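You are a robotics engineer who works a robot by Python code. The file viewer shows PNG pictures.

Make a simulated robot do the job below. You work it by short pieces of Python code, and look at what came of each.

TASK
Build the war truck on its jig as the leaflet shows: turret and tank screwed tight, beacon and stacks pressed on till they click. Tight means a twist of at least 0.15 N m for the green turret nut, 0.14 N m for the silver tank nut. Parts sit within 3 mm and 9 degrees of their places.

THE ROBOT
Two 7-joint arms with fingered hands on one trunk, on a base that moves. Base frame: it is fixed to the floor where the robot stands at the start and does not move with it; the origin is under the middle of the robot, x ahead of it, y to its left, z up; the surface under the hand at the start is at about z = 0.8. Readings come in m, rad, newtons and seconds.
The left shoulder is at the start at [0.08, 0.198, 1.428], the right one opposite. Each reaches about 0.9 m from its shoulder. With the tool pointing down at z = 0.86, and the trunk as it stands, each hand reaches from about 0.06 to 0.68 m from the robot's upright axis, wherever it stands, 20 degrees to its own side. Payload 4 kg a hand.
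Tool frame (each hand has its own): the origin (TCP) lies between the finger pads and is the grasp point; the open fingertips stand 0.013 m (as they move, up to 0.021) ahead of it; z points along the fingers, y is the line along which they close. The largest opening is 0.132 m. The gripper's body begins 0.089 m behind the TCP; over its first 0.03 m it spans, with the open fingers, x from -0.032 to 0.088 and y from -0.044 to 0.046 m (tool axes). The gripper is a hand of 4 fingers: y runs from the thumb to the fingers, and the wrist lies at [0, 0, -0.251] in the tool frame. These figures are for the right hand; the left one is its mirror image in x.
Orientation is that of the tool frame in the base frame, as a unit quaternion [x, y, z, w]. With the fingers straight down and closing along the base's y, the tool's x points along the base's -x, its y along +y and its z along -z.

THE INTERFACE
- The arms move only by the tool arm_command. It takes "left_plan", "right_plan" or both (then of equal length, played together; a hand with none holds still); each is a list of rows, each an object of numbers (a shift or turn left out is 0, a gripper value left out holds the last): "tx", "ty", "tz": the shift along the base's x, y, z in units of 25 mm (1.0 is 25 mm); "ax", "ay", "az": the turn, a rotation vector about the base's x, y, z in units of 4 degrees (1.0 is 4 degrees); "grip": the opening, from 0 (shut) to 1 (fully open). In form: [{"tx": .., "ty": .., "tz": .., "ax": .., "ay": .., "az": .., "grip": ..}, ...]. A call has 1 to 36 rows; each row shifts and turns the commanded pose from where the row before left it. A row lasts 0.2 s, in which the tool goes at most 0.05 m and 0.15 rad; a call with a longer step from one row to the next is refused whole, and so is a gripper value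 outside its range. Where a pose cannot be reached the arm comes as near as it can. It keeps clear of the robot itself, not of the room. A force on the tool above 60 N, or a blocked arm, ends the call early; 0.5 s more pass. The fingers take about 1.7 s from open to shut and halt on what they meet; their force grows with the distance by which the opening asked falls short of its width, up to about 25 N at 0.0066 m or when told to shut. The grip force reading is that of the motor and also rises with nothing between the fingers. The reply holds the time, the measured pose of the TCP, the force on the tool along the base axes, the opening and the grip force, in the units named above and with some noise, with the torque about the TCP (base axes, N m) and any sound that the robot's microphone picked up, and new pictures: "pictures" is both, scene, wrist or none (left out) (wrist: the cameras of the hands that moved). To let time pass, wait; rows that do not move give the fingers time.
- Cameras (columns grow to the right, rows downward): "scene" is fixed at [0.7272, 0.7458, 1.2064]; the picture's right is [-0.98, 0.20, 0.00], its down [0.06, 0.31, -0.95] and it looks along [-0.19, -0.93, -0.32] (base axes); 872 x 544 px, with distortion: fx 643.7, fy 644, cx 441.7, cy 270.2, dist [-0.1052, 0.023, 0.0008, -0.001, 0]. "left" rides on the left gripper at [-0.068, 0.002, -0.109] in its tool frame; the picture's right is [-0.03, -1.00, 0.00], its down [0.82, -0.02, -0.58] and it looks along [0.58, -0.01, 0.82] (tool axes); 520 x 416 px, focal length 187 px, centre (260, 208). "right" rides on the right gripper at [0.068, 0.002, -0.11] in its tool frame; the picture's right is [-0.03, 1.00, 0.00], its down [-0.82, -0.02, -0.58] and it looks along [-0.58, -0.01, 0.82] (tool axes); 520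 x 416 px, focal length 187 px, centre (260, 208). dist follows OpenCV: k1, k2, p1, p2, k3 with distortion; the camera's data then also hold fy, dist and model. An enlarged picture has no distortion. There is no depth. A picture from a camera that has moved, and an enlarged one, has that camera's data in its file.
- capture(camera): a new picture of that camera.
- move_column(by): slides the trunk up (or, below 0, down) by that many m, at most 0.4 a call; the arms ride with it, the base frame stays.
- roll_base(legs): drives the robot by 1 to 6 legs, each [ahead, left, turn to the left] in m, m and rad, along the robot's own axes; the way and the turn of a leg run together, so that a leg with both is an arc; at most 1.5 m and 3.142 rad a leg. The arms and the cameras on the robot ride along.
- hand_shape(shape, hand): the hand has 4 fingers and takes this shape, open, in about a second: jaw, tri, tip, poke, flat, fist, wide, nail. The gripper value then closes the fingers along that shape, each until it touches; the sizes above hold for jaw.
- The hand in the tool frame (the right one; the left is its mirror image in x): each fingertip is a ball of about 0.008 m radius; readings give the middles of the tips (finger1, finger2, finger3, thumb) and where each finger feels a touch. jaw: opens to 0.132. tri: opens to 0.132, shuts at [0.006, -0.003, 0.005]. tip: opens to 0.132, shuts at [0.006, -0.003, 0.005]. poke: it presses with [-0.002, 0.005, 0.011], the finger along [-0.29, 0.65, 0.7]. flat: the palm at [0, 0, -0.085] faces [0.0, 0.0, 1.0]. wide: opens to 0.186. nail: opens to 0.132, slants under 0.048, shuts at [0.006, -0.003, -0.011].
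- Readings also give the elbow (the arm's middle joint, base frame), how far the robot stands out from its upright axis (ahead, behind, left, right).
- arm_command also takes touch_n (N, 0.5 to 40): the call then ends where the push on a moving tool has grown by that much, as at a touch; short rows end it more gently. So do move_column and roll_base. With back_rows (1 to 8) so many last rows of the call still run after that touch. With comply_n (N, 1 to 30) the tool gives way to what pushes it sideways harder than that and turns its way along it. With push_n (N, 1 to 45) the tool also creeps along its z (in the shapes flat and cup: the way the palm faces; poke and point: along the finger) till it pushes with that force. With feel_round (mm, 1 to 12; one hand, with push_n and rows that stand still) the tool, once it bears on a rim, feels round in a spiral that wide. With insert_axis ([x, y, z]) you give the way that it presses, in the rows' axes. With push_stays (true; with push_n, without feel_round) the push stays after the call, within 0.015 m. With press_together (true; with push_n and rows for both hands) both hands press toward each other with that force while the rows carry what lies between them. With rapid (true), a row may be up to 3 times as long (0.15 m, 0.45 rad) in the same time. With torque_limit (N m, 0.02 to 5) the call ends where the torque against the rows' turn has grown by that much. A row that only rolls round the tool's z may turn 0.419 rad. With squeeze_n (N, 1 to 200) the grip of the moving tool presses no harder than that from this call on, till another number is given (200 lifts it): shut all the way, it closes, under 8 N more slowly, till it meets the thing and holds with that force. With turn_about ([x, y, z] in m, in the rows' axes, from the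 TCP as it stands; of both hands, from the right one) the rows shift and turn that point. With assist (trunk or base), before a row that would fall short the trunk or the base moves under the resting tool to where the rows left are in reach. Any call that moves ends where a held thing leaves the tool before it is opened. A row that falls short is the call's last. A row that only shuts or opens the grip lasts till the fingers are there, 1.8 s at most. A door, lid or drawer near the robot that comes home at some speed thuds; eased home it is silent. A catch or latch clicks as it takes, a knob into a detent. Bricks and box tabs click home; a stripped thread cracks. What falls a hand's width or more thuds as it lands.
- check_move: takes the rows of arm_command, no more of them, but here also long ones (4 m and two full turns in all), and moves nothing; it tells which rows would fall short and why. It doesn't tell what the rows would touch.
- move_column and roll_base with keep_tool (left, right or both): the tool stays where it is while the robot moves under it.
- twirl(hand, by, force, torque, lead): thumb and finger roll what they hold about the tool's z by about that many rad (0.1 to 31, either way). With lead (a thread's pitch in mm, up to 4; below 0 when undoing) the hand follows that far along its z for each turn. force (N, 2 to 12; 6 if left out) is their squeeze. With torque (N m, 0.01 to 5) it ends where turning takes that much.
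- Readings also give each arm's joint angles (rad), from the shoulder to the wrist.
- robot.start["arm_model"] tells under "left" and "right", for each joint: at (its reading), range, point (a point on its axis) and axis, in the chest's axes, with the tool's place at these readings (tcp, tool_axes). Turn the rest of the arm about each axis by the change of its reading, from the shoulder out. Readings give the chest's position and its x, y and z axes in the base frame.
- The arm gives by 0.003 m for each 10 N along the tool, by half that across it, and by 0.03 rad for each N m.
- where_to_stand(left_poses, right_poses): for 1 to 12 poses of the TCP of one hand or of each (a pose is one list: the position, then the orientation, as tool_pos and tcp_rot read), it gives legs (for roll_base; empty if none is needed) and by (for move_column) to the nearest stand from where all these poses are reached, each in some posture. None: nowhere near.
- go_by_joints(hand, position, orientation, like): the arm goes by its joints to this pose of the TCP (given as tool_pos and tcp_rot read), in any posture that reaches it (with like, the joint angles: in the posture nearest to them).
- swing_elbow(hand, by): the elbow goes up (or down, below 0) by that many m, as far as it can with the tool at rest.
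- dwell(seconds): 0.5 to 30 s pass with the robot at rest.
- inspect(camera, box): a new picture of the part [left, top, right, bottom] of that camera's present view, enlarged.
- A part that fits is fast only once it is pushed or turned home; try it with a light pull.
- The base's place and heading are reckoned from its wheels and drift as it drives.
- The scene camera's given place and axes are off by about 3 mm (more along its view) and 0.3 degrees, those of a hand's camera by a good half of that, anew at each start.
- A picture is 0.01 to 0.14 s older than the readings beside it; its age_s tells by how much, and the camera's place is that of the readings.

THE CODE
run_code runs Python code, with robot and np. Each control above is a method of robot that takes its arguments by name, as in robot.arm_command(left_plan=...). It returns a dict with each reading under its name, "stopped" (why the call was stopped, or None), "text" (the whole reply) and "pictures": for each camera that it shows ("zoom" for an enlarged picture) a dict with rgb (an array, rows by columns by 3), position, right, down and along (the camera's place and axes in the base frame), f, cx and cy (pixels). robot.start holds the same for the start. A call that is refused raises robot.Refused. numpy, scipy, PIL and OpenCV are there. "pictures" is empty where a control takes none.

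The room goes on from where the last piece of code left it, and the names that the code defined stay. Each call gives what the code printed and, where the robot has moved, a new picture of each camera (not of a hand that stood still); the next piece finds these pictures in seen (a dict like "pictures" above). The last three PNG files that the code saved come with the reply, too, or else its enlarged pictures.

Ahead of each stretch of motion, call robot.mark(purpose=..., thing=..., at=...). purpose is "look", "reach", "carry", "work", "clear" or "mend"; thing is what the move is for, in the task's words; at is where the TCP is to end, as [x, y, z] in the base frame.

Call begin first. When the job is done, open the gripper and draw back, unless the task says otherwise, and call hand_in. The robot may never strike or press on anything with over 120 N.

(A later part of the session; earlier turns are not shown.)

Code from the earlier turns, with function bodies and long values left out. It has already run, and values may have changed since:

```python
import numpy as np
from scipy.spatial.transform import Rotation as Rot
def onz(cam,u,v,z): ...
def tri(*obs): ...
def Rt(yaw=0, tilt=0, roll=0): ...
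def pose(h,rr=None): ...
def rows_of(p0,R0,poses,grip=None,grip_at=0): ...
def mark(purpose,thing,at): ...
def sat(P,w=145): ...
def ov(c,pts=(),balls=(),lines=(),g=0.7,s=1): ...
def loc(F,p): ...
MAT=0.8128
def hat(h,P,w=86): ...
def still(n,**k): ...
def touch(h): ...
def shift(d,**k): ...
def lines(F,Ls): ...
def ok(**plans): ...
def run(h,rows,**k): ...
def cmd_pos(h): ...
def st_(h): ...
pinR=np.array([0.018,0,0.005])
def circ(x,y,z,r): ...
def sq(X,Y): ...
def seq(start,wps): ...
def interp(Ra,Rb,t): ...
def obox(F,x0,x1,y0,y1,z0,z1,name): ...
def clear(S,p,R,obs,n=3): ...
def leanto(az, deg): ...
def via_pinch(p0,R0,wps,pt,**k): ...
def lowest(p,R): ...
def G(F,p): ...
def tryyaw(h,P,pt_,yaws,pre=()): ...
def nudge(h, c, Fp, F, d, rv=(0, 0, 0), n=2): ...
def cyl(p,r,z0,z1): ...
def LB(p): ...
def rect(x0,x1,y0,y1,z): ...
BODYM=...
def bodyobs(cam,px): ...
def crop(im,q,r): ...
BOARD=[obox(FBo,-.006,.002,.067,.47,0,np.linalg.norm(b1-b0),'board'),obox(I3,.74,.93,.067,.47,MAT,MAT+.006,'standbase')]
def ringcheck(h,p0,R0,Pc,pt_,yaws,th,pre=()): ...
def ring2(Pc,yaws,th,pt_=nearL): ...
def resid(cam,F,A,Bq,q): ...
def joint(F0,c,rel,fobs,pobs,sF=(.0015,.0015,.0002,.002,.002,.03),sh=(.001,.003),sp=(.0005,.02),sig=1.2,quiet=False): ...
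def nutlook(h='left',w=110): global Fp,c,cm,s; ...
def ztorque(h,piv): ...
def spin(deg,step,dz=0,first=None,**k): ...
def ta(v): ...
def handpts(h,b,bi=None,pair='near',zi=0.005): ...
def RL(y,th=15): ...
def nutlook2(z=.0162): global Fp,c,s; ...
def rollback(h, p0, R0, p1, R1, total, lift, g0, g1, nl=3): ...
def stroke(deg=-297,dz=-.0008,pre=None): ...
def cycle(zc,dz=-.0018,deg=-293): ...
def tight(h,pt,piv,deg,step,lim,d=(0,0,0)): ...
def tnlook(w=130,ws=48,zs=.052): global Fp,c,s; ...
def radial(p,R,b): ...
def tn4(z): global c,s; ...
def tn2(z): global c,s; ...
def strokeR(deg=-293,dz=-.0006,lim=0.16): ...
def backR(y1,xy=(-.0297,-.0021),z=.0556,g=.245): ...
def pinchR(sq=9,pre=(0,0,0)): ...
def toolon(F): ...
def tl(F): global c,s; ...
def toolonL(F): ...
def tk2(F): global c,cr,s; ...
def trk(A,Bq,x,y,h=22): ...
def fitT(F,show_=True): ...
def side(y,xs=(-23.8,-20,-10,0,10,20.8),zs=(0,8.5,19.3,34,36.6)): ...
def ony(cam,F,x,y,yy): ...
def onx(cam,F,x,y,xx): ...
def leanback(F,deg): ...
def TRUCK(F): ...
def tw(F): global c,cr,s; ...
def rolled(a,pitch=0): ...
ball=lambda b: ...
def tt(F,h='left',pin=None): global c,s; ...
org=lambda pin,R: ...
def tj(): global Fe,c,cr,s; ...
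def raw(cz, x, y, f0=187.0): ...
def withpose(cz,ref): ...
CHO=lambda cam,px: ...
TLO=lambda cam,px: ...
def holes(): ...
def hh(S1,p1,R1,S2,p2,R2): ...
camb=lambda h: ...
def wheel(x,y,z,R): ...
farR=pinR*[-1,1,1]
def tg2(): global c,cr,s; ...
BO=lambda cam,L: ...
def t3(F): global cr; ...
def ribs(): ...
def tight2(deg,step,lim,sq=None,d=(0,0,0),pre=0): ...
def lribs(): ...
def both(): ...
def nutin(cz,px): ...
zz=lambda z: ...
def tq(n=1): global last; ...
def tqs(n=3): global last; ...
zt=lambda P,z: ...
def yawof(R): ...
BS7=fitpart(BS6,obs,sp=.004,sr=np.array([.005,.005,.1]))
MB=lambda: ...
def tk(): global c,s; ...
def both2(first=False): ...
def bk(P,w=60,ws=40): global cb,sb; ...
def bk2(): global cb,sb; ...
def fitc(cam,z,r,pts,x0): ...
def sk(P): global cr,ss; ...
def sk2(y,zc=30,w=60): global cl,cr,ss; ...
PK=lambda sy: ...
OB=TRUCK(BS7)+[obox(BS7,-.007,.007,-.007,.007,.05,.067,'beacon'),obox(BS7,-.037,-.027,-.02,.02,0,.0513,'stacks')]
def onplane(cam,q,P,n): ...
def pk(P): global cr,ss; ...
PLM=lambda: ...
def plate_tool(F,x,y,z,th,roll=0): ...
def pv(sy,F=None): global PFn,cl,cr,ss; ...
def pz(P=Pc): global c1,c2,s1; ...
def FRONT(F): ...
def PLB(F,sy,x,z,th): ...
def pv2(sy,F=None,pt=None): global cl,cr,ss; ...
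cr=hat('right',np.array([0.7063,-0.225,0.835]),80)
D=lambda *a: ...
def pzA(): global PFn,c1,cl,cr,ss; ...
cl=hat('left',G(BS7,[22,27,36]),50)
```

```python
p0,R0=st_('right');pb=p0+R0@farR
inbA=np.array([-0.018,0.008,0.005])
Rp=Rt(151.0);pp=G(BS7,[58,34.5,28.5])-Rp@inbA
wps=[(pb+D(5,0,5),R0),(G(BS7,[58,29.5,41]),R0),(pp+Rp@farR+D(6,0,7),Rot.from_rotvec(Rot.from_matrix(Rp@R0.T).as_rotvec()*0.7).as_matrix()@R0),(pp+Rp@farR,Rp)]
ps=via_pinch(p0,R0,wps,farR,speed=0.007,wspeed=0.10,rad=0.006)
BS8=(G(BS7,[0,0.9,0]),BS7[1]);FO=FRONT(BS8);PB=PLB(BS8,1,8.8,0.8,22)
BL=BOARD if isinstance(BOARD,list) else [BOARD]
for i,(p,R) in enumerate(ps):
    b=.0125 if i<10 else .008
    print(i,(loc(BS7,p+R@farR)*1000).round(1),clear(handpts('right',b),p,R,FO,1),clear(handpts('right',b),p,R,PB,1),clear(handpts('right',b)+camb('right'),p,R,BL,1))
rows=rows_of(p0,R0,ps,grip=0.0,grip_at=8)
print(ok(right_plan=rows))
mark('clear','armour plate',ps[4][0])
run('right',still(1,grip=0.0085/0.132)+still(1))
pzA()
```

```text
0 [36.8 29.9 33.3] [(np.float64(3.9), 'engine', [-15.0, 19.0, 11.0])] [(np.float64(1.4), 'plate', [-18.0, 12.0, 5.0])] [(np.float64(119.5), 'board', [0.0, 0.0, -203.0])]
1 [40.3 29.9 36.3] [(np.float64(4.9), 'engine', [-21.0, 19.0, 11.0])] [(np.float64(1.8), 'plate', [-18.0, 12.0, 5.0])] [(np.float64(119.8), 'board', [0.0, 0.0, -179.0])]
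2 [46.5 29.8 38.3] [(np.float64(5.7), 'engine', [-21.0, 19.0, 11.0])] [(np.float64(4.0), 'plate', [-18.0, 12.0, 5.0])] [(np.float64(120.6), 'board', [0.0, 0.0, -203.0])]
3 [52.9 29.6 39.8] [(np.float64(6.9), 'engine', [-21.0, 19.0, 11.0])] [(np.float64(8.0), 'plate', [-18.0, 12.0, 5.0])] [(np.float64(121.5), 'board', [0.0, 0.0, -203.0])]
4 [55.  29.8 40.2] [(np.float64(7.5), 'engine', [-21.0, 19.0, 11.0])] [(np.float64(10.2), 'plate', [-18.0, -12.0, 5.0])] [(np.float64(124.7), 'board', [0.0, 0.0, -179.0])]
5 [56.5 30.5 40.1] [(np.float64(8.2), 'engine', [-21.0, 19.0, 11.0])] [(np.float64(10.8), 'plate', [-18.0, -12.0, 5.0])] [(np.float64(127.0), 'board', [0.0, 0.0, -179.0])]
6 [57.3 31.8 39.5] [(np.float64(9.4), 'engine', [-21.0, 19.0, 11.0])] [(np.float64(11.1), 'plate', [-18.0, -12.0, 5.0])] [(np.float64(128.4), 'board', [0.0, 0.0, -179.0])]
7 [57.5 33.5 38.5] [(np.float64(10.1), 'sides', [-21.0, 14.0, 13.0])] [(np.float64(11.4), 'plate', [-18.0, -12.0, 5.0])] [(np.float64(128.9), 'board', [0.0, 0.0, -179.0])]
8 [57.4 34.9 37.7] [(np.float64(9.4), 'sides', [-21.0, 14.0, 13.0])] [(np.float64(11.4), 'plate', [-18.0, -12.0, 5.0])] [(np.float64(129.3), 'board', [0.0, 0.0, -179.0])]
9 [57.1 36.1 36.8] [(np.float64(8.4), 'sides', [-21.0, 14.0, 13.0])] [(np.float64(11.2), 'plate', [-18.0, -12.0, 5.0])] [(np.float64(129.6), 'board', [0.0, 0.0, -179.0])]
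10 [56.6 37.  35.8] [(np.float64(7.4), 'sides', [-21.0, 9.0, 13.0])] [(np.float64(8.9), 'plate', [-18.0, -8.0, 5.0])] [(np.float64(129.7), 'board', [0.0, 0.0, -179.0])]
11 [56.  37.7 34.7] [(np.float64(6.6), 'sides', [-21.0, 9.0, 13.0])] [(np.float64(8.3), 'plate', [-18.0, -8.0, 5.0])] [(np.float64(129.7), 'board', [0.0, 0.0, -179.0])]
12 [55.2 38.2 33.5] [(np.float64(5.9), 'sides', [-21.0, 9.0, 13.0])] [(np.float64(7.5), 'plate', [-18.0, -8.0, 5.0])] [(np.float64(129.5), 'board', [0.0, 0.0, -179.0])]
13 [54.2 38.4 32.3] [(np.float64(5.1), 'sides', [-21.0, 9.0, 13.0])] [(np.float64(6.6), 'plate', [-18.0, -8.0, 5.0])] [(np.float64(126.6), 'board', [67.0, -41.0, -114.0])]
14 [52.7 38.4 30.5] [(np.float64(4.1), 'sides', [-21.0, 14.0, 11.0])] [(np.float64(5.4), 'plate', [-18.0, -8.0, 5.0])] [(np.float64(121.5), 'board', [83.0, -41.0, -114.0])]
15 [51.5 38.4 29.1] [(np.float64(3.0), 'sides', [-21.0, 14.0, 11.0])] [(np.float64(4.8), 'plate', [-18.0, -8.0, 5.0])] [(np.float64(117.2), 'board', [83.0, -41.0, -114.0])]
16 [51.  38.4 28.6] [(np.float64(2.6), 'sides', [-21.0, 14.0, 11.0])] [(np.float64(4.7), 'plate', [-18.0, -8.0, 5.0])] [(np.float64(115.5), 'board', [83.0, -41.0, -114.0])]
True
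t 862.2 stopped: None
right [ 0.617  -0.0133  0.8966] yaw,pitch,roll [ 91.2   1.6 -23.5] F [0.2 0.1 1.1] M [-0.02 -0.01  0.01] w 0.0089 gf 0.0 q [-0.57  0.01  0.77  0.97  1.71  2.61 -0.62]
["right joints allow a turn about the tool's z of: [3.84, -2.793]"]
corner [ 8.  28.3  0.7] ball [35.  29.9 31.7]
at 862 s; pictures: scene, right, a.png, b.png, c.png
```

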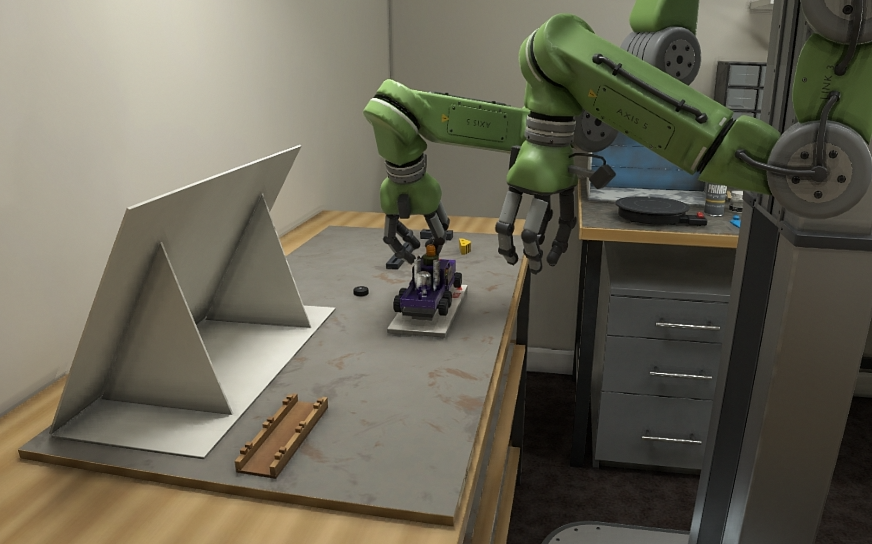

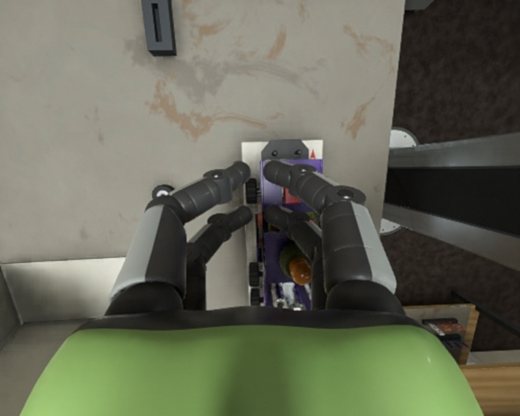

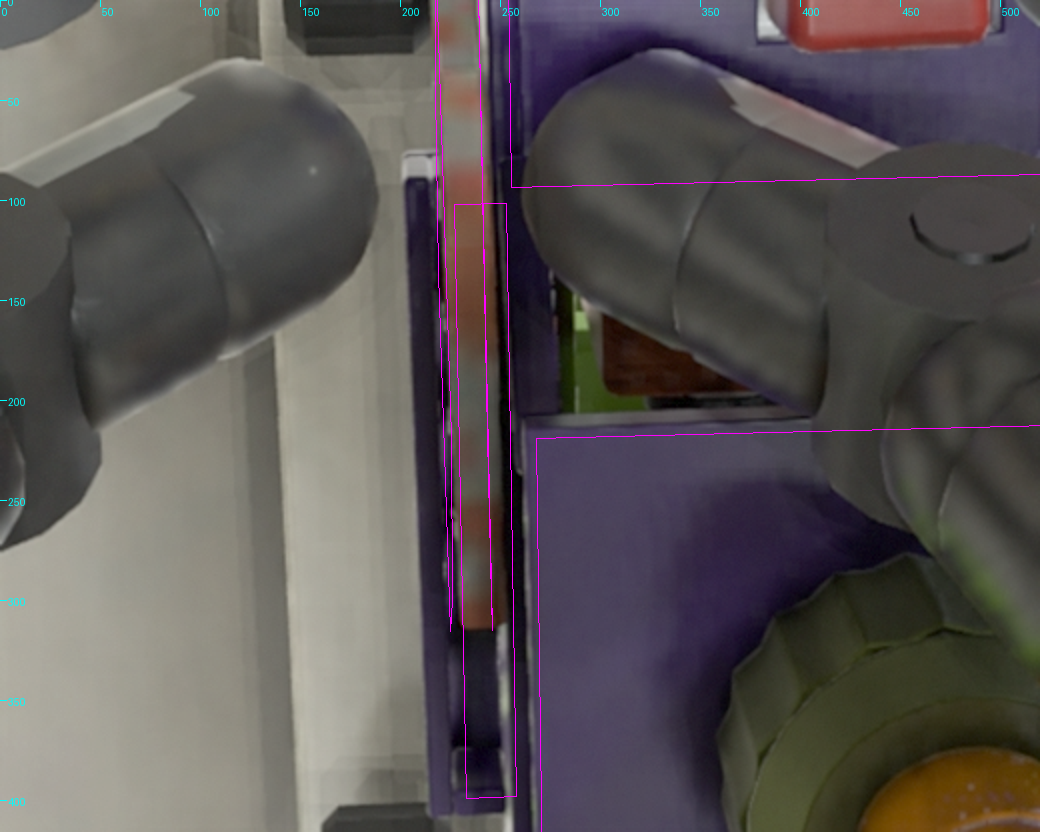

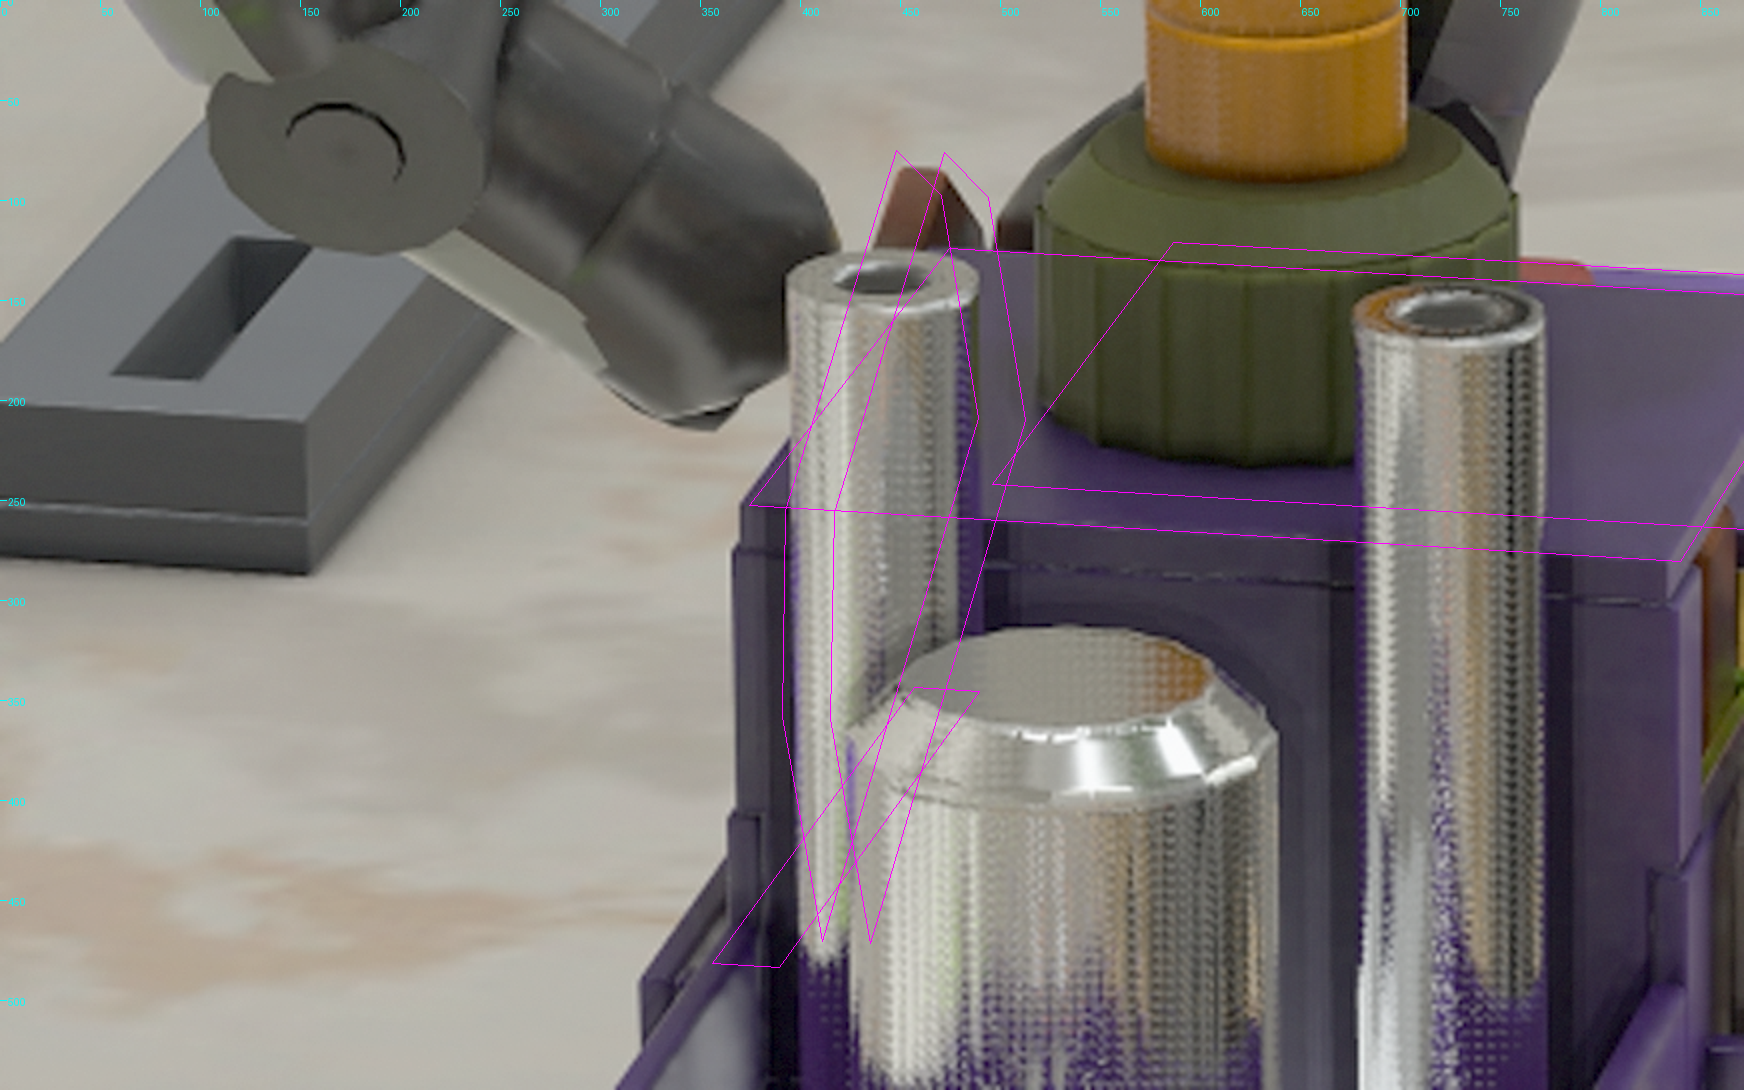

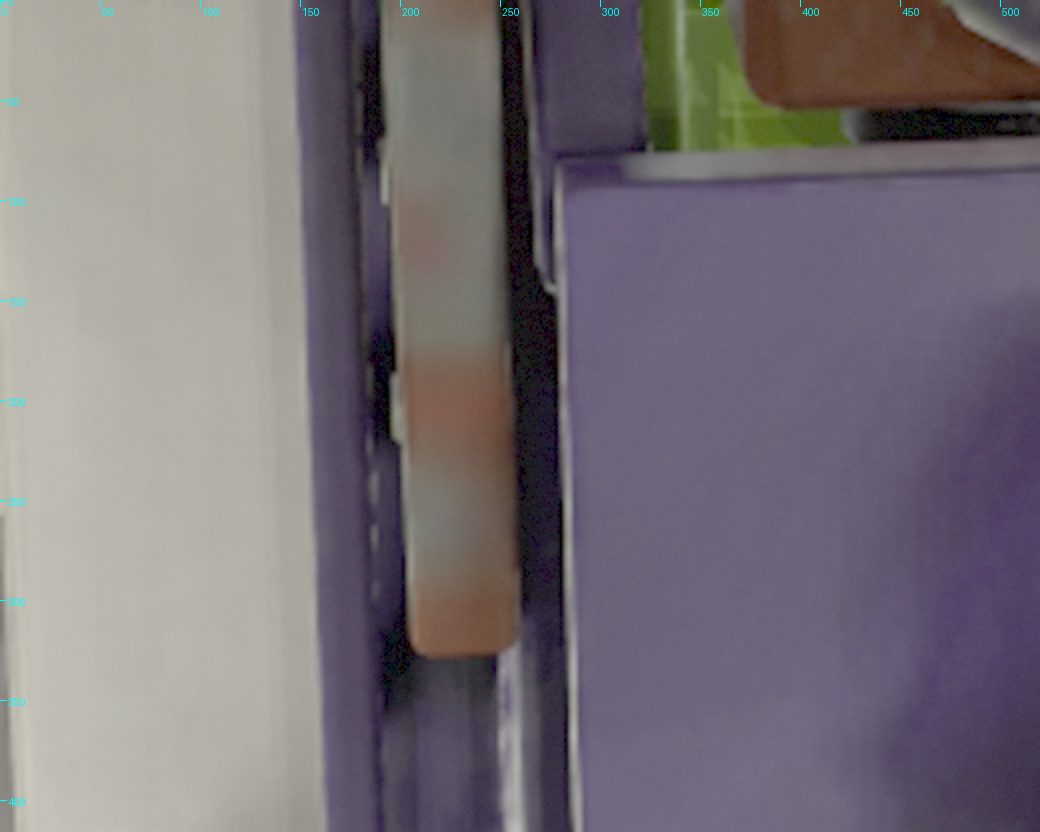

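```python
mark('reach','armour plate',ps[-1][0])
run('right',rows+still(1))
touch('right')
pv2(1,pt=inbA)
```

```text
t 866.0 stopped: None
right [ 0.6405 -0.0248  0.8879] yaw,pitch,roll [150.9  -0.    0.1] F [0.3 0.3 0.4] M [-0.01 -0.02  0.01] w 0.0 gf 3.6 q [-0.32 -0.13  0.84  1.11  2.32  2.28 -1.56]
["right joints allow a turn about the tool's z of: [4.712, -1.571]"]
[[0.0179, 0.0058, 0.0061], [-0.0182, 0.0063, 0.0054], [-0.018, -0.0058, 0.0061], [0.0193, -0.0064, 0.006]] []
pusher [59.3 34.4 28.2]
at 866 s; pictures: scene, right, a.png, b.png, c.png
```

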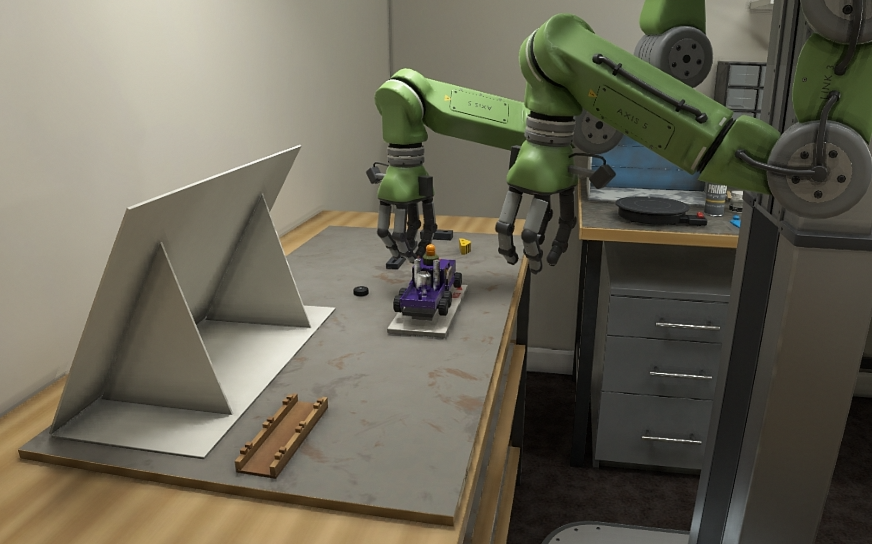

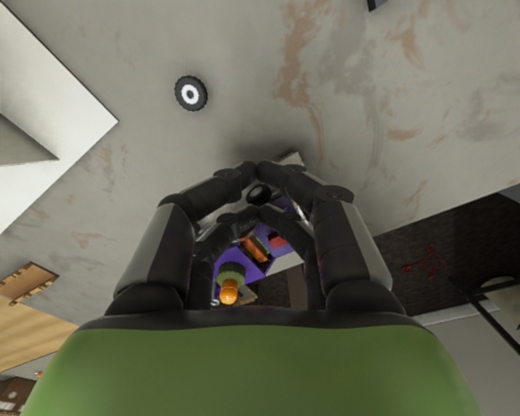

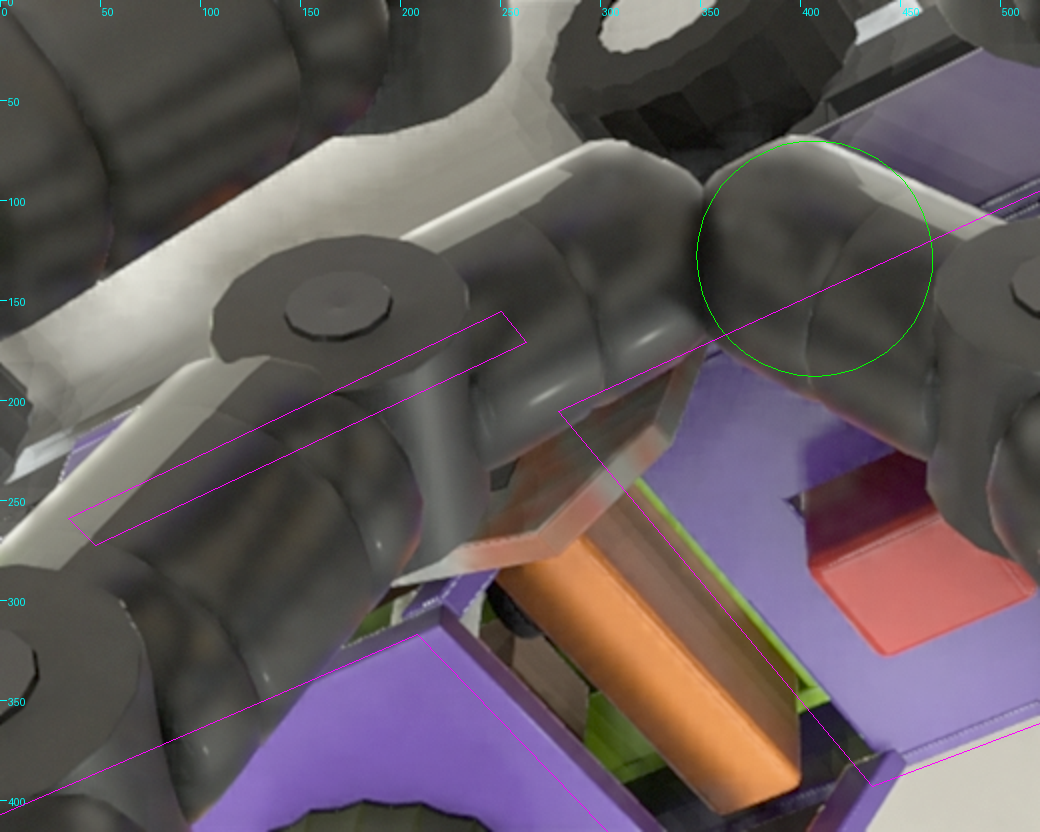

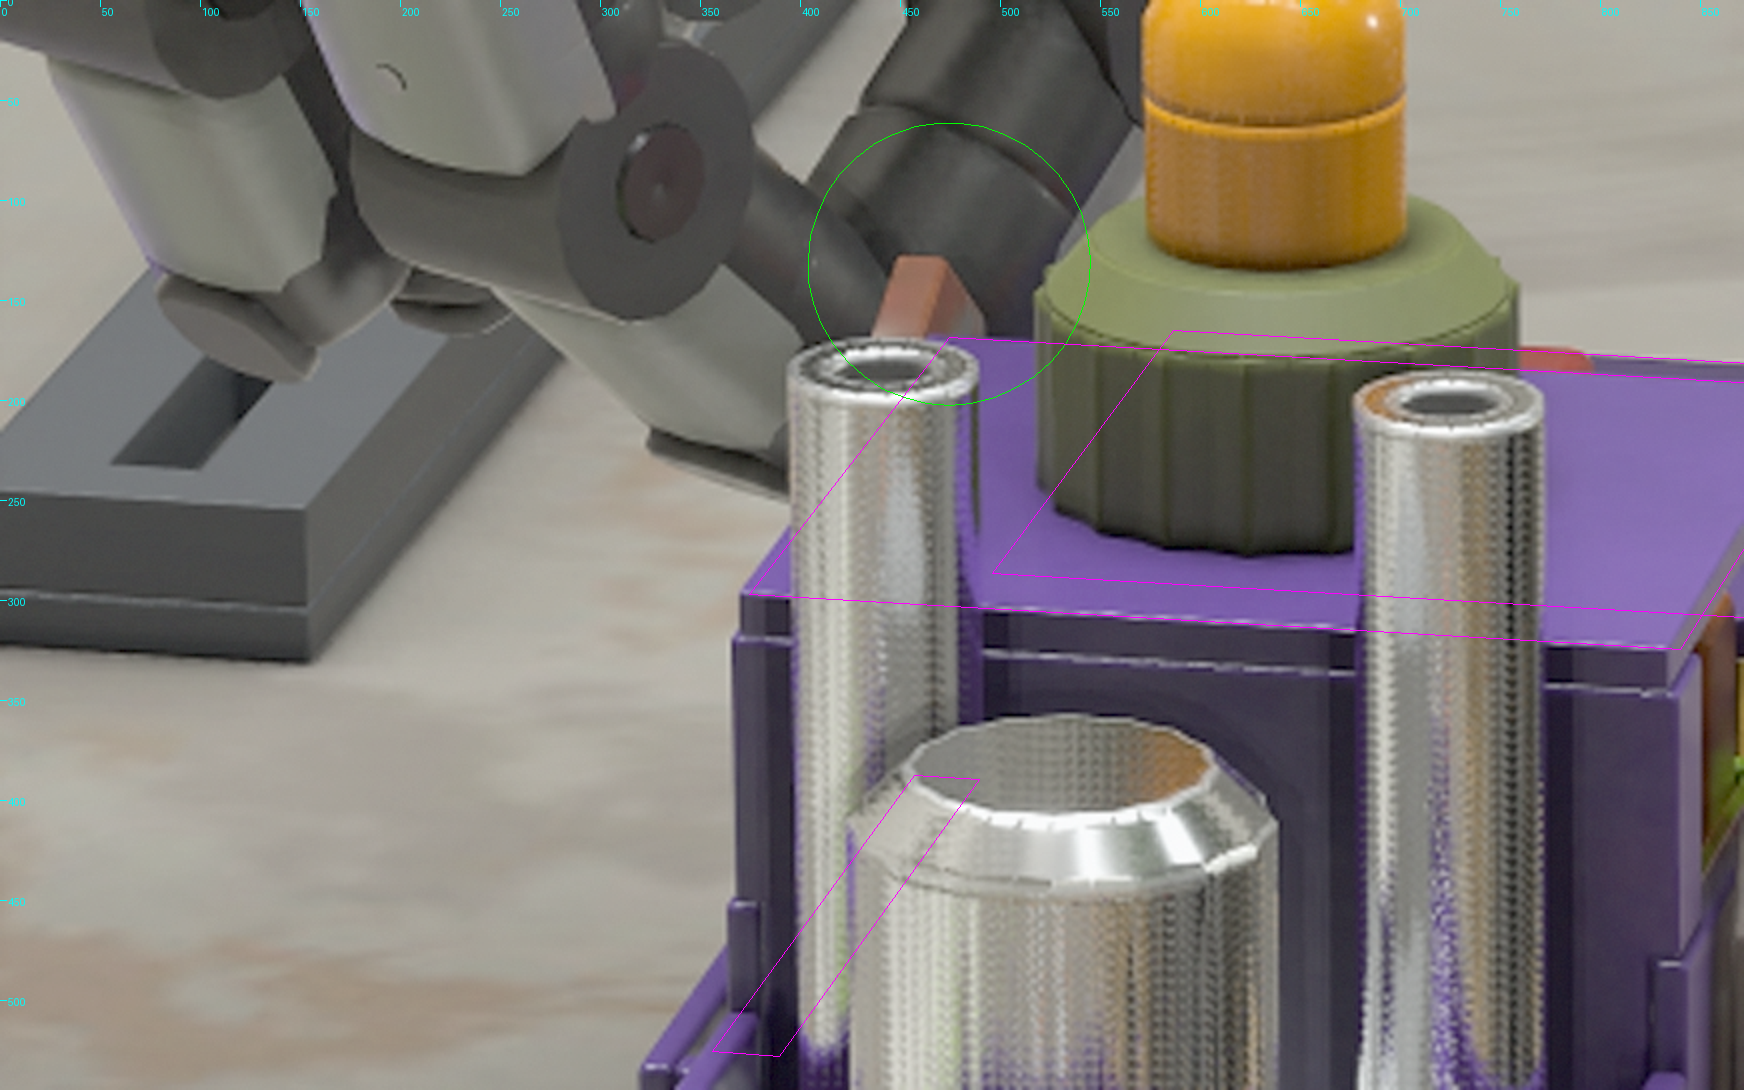

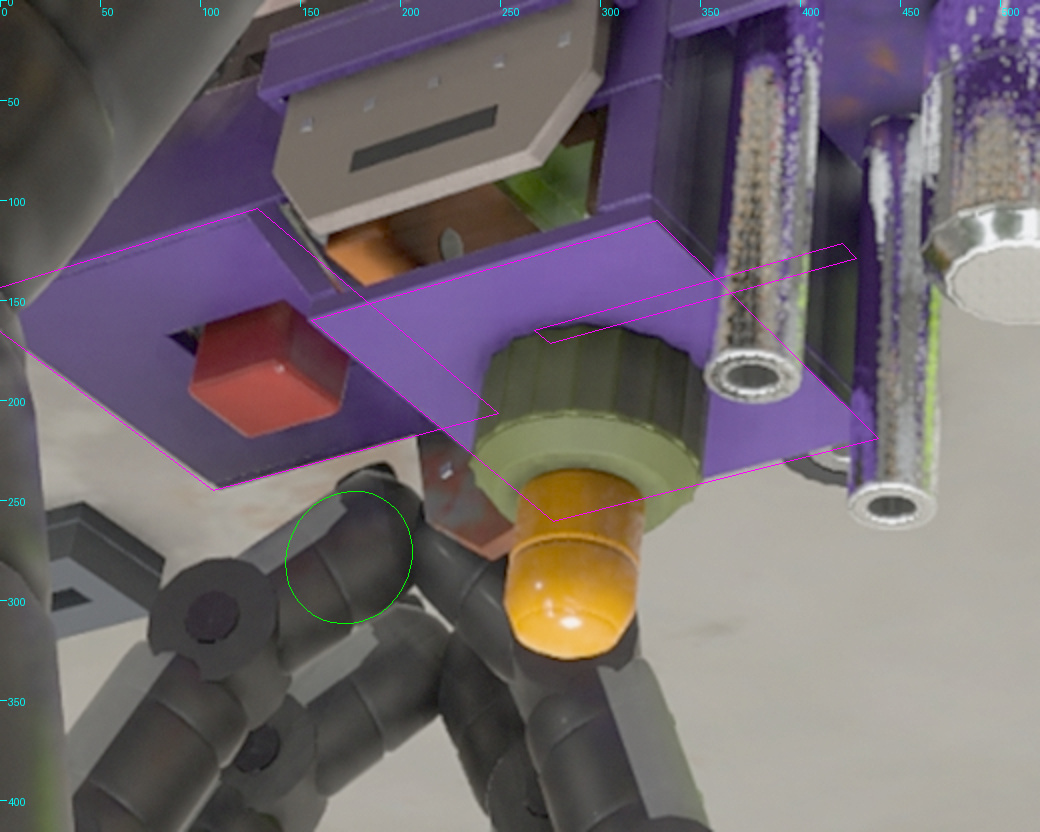

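```python
TYc=hat('right',np.array([0.7216,-0.007,0.820]),60)
p0,R0=st_('right');print(loc(BS7,p0+R0@inbA)*1000)
d=D(-25,0,-2.8)
mark('work','armour plate',p0+d)
run('right',[shift(d/10+(D(0,-0.45,0) if i<2 else 0)) for i in range(10)]+still(1),touch_n=2.0)
touch('right')
pv2(1,pt=inbA)
```

```text
[57.5832 34.2639 28.3724]
t 868.4 stopped: None
right [0.6399 0.0026 0.8844] yaw,pitch,roll [150.8  -0.    0.1] F [ 0.2 -0.6 -0.3] M [ 0.01  0.01 -0.01] w 0.0 gf 4.2 q [-0.38 -0.09  0.8   1.09  2.33  2.26 -1.49]
["right joints allow a turn about the tool's z of: [4.712, -1.571]"]
[[0.0179, 0.0058, 0.0061], [-0.0178, 0.0059, 0.0069], [-0.018, -0.0058, 0.0061], [0.0193, -0.0064, 0.006]] []
pusher [32.4 34.  25.1]
at 869 s; pictures: scene, right, a.png, b.png, c.png
```

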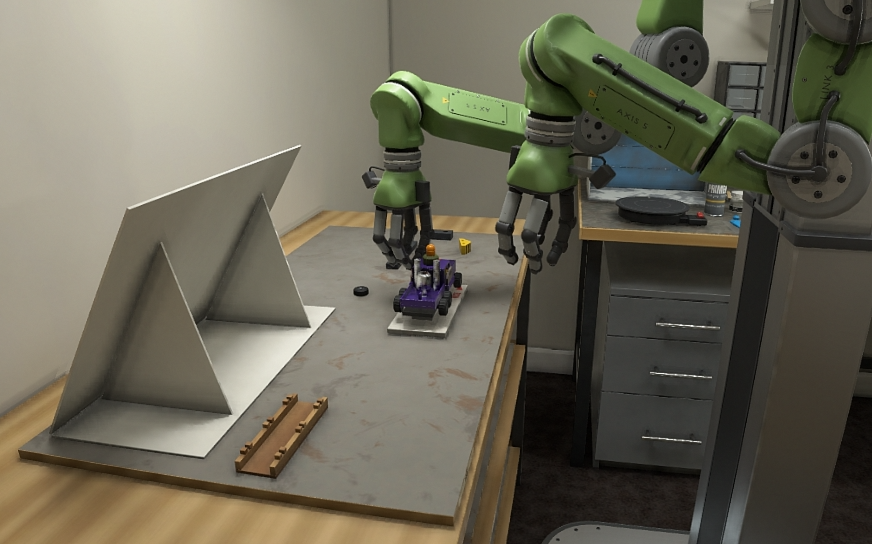

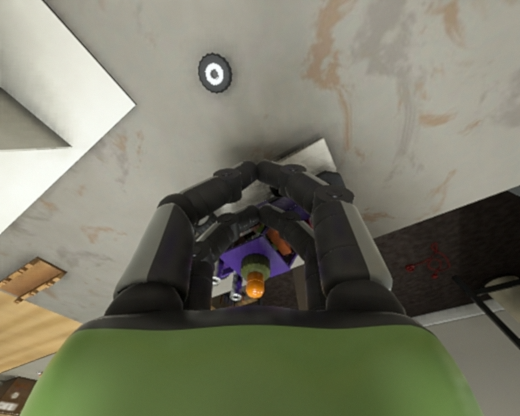

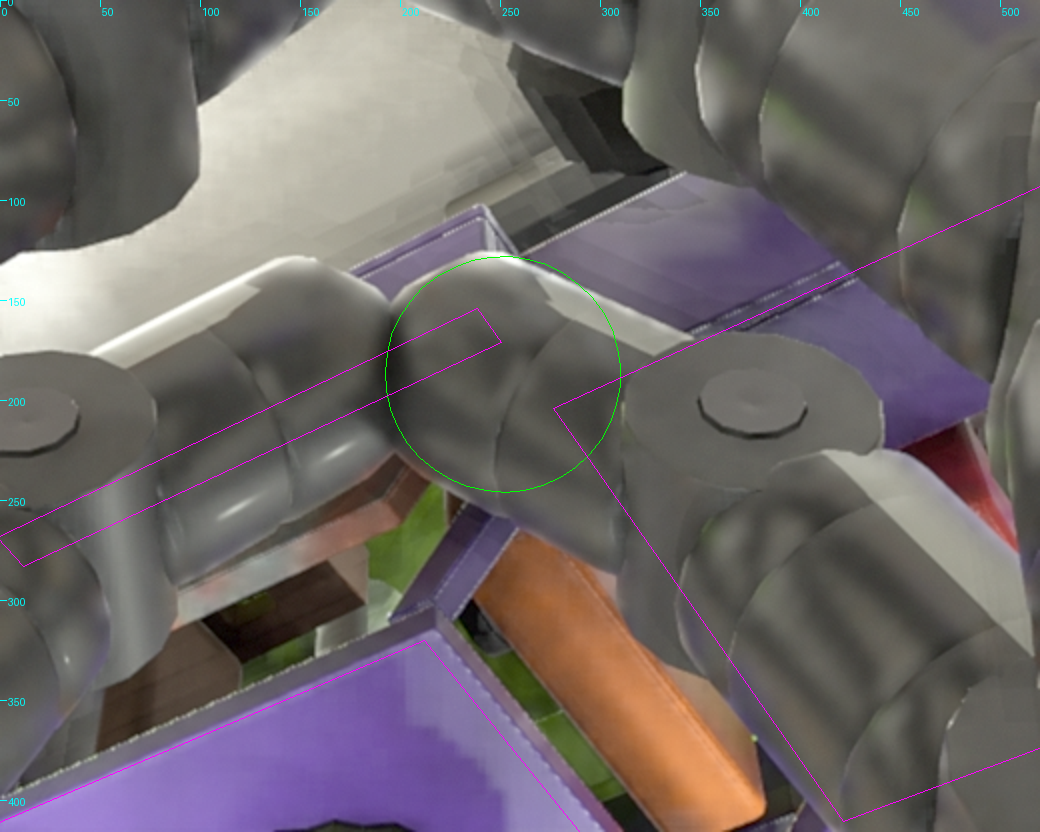

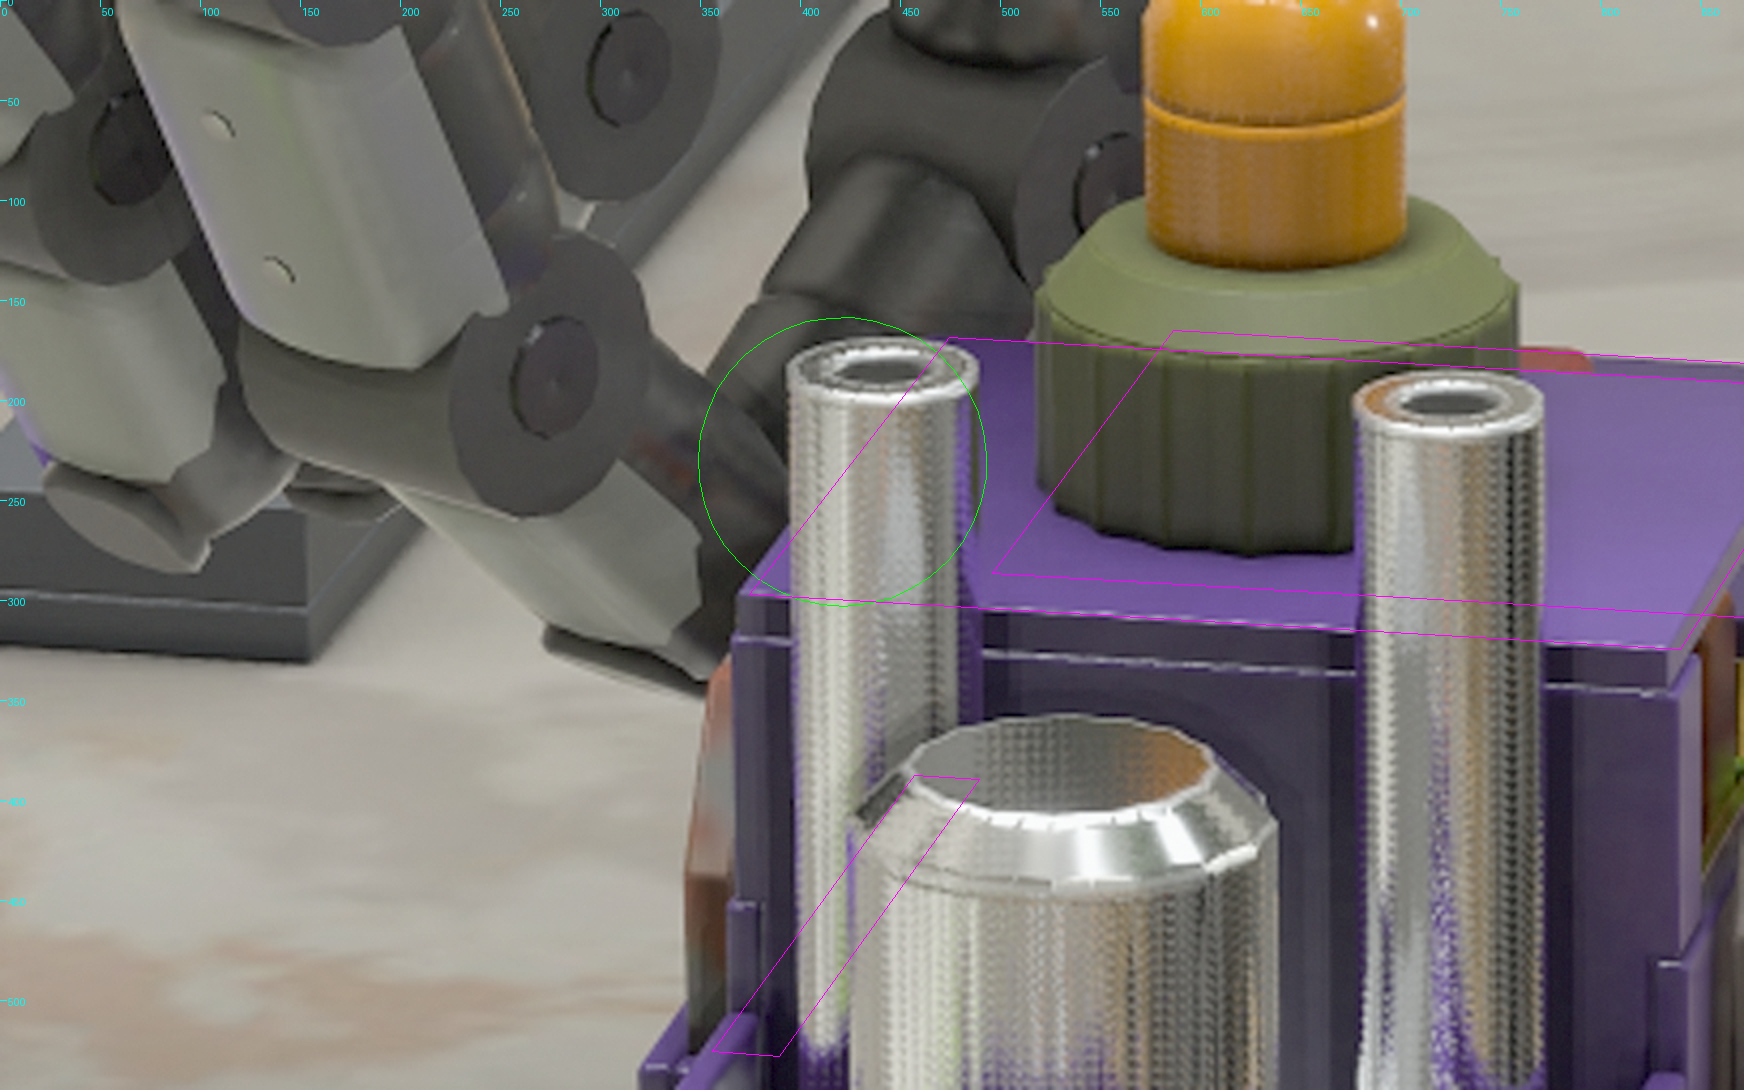

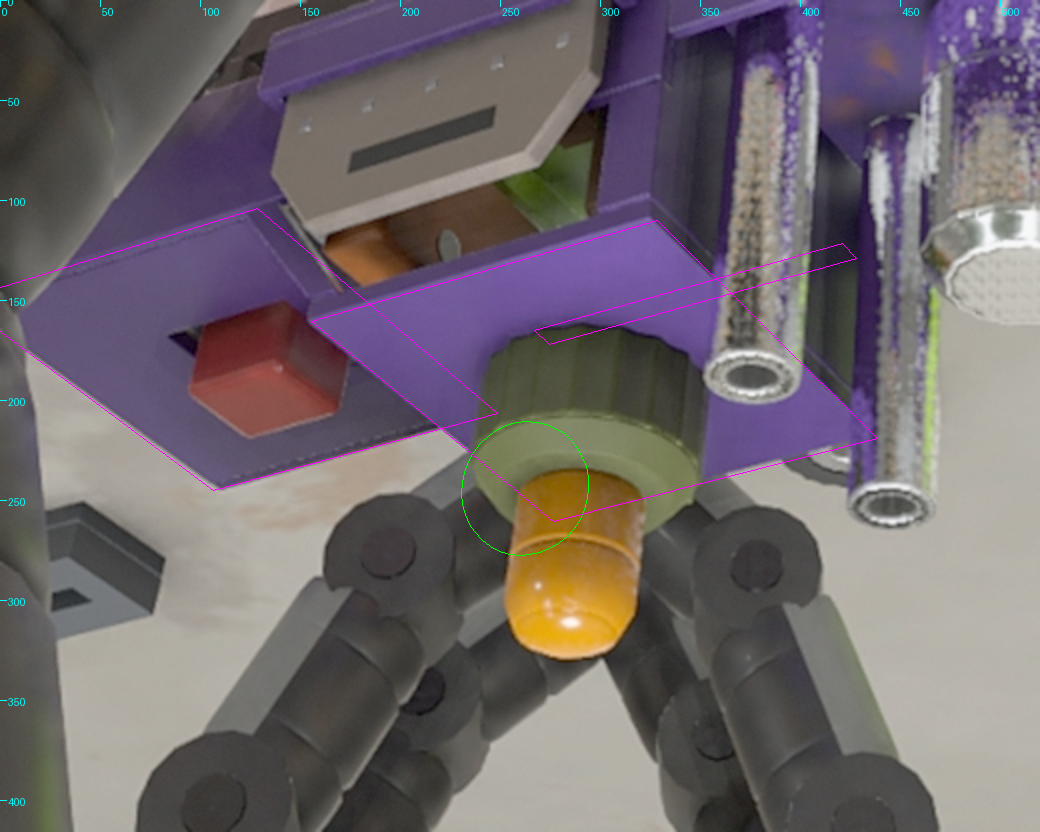

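```python
Fp=(G(BS7,[-15.5,27.8,0.8]),BS7[1])
ov(cr,s=2,g=.7,lines=lines(Fp,PLM())+lines(BS7,BODYM[:1])).save('a.png')
TYd=hat('right',np.array([0.7216,-0.007,0.820]),60)
T0=np.array([0.7216,-0.007,MAT])
Ft=(T0,np.eye(3))
TL=lambda F:lines(F,circ(0,0,0.01285,0.0096)+circ(0,0,0.003,0.0096)+circ(0,0,0.01285,0)) 
try: ov(TYd,s=2,g=.6,lines=TL(Ft)).save('b.png')
except Exception as e: print(e);ov(TYd,s=2,g=.6).save('b.png')
TYs=sat(T0+[0,0,.005],20);ov(TYs,s=1,g=.5).save('c.png')
```

```text
at 869 s; pictures: a.png, b.png, c.png
```

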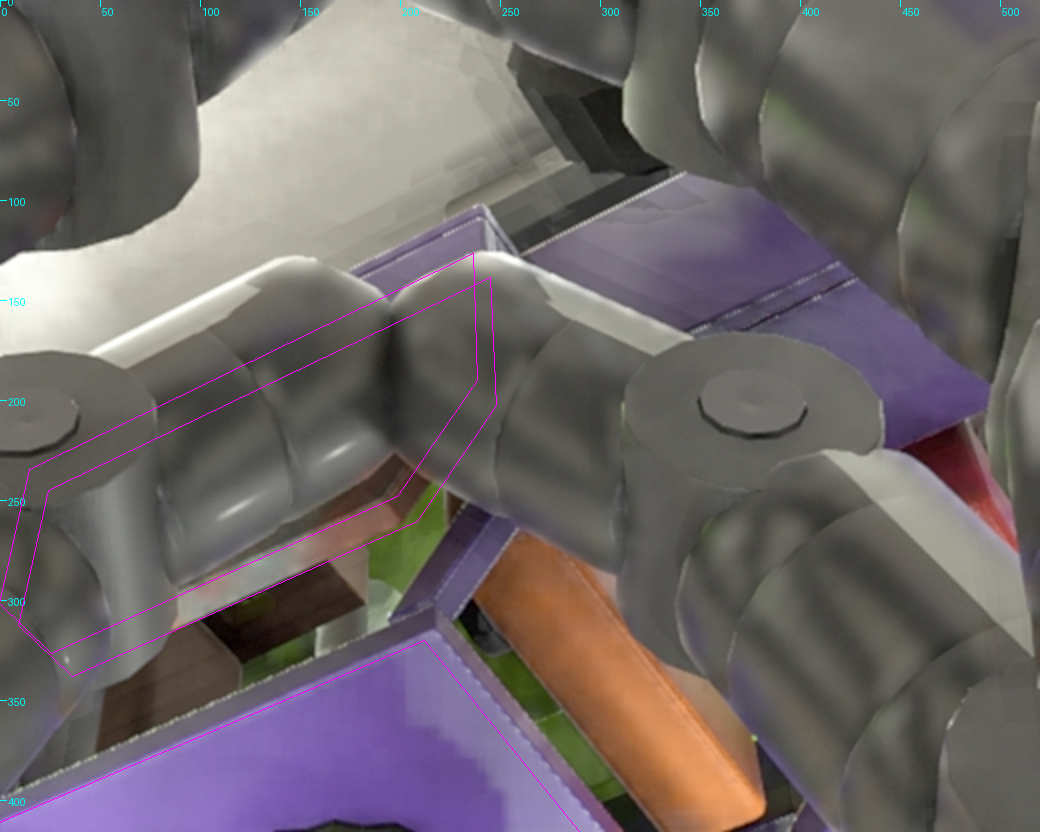

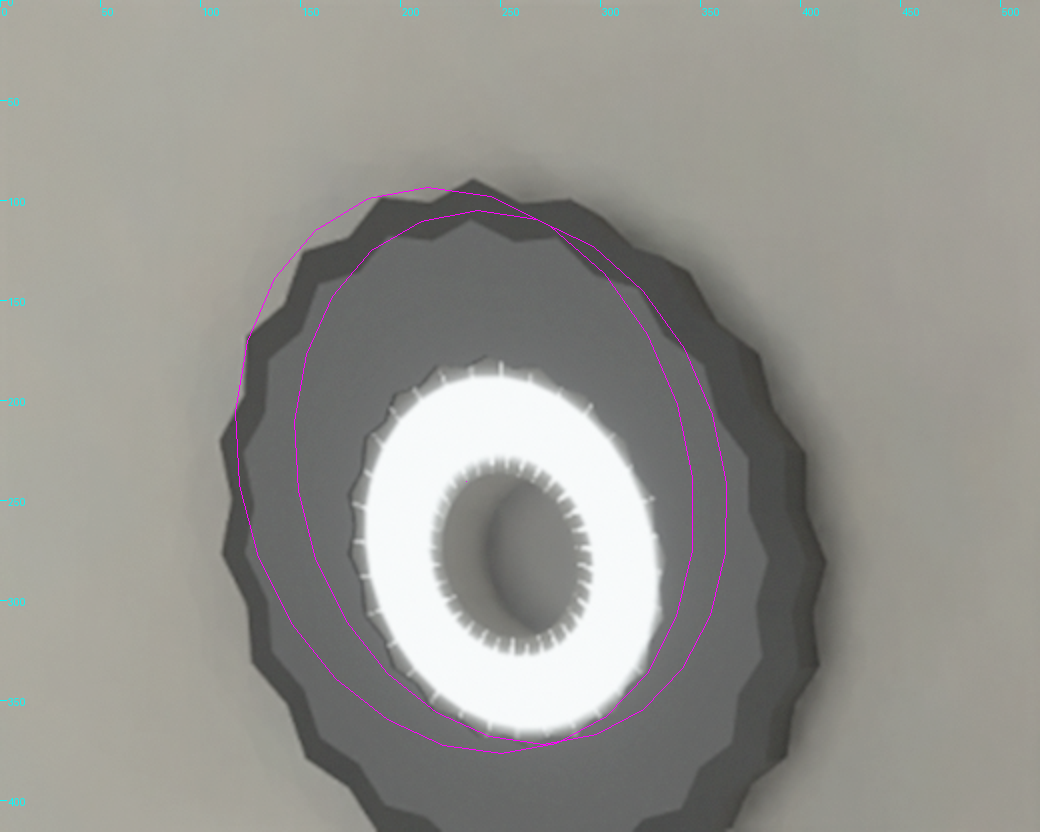

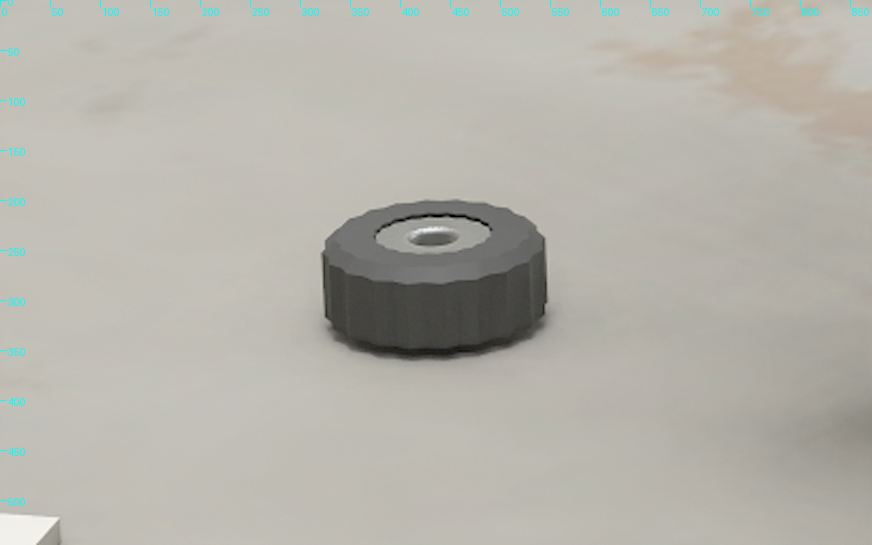

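```python
print(tri((TYd,511/2,555/2),(TYs,433,236)),onz(TYd,511/2,555/2,MAT+.0093),onz(TYs,433,236,MAT+.0093))
T0=onz(TYd,511/2,555/2,MAT+.0093);T0[2]=MAT;Ft=(T0,np.eye(3))
TL=lambda F:lines(F,circ(0,0,0.0096,0.0116)+circ(0,0,0.0084,0.01285)+circ(0,0,0.0093,0.003)+circ(0,0,0.0012,0.01285))
ov(TYd,s=2,g=.6,lines=TL(Ft)).save('a.png')
Pg=G(BS7,[-81.5,0,17.6])
sp=sat(Pg,30);lp=hat('left',Pg,60)
PL=lambda F:lines(F,circ(-.0815,0,.0176,.0025)+circ(-.0815,0,.0067,.0025)+rect(-97.7,-23.8,-23,23,13))
ov(sp,s=2,g=.6,lines=PL(BS7)).save('b.png');ov(lp,s=2,g=.6,lines=PL(BS7)).save('c.png')
Rg=Rt(90);S=handpts('right',.0195,.007,'near')+camb('right')
p=T0+[0,0,.0098]-Rg@pinR;print(p,clear(S,p,Rg,BL+OB,3))
p=G(BS7,[-81.5,0,23])-Rg@pinR;print(p,clear(S,p,Rg,BL+OB,4))
pl,Rl=pose('left');print(hh(S,p,Rg,handpts('left',.02)+camb('left'),pl,Rl))
```

```text
(array([ 0.7202, -0.0062,  0.8227]), [0.0012, 0.0012]) [ 0.719  -0.0064  0.8221] [ 0.722  -0.0077  0.8221]
[0.719  0.0116 0.8276] [(np.float64(30.6), 'standbase', [-18.0, -16.0, -0.0]), (np.float64(30.9), 'fwheels', [18.0, 48.0, -34.0]), (np.float64(44.2), 'pockets', [18.0, 48.0, -34.0])]
[0.5867 0.1362 0.8816] [(np.float64(0.2), 'bed', [21.0, 20.0, 13.0]), (np.float64(2.4), 'wheels', [21.0, 20.0, 13.0]), (np.float64(9.3), 'spare peg', [18.0, 20.0, 5.0]), (np.float64(10.7), 'tank', [18.0, -20.0, 5.0])]
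(np.float64(86.4), [-27.0, 41.0, -94.0], [18.0, -41.0, -15.0])
at 869 s; pictures: a.png, b.png, c.png
```

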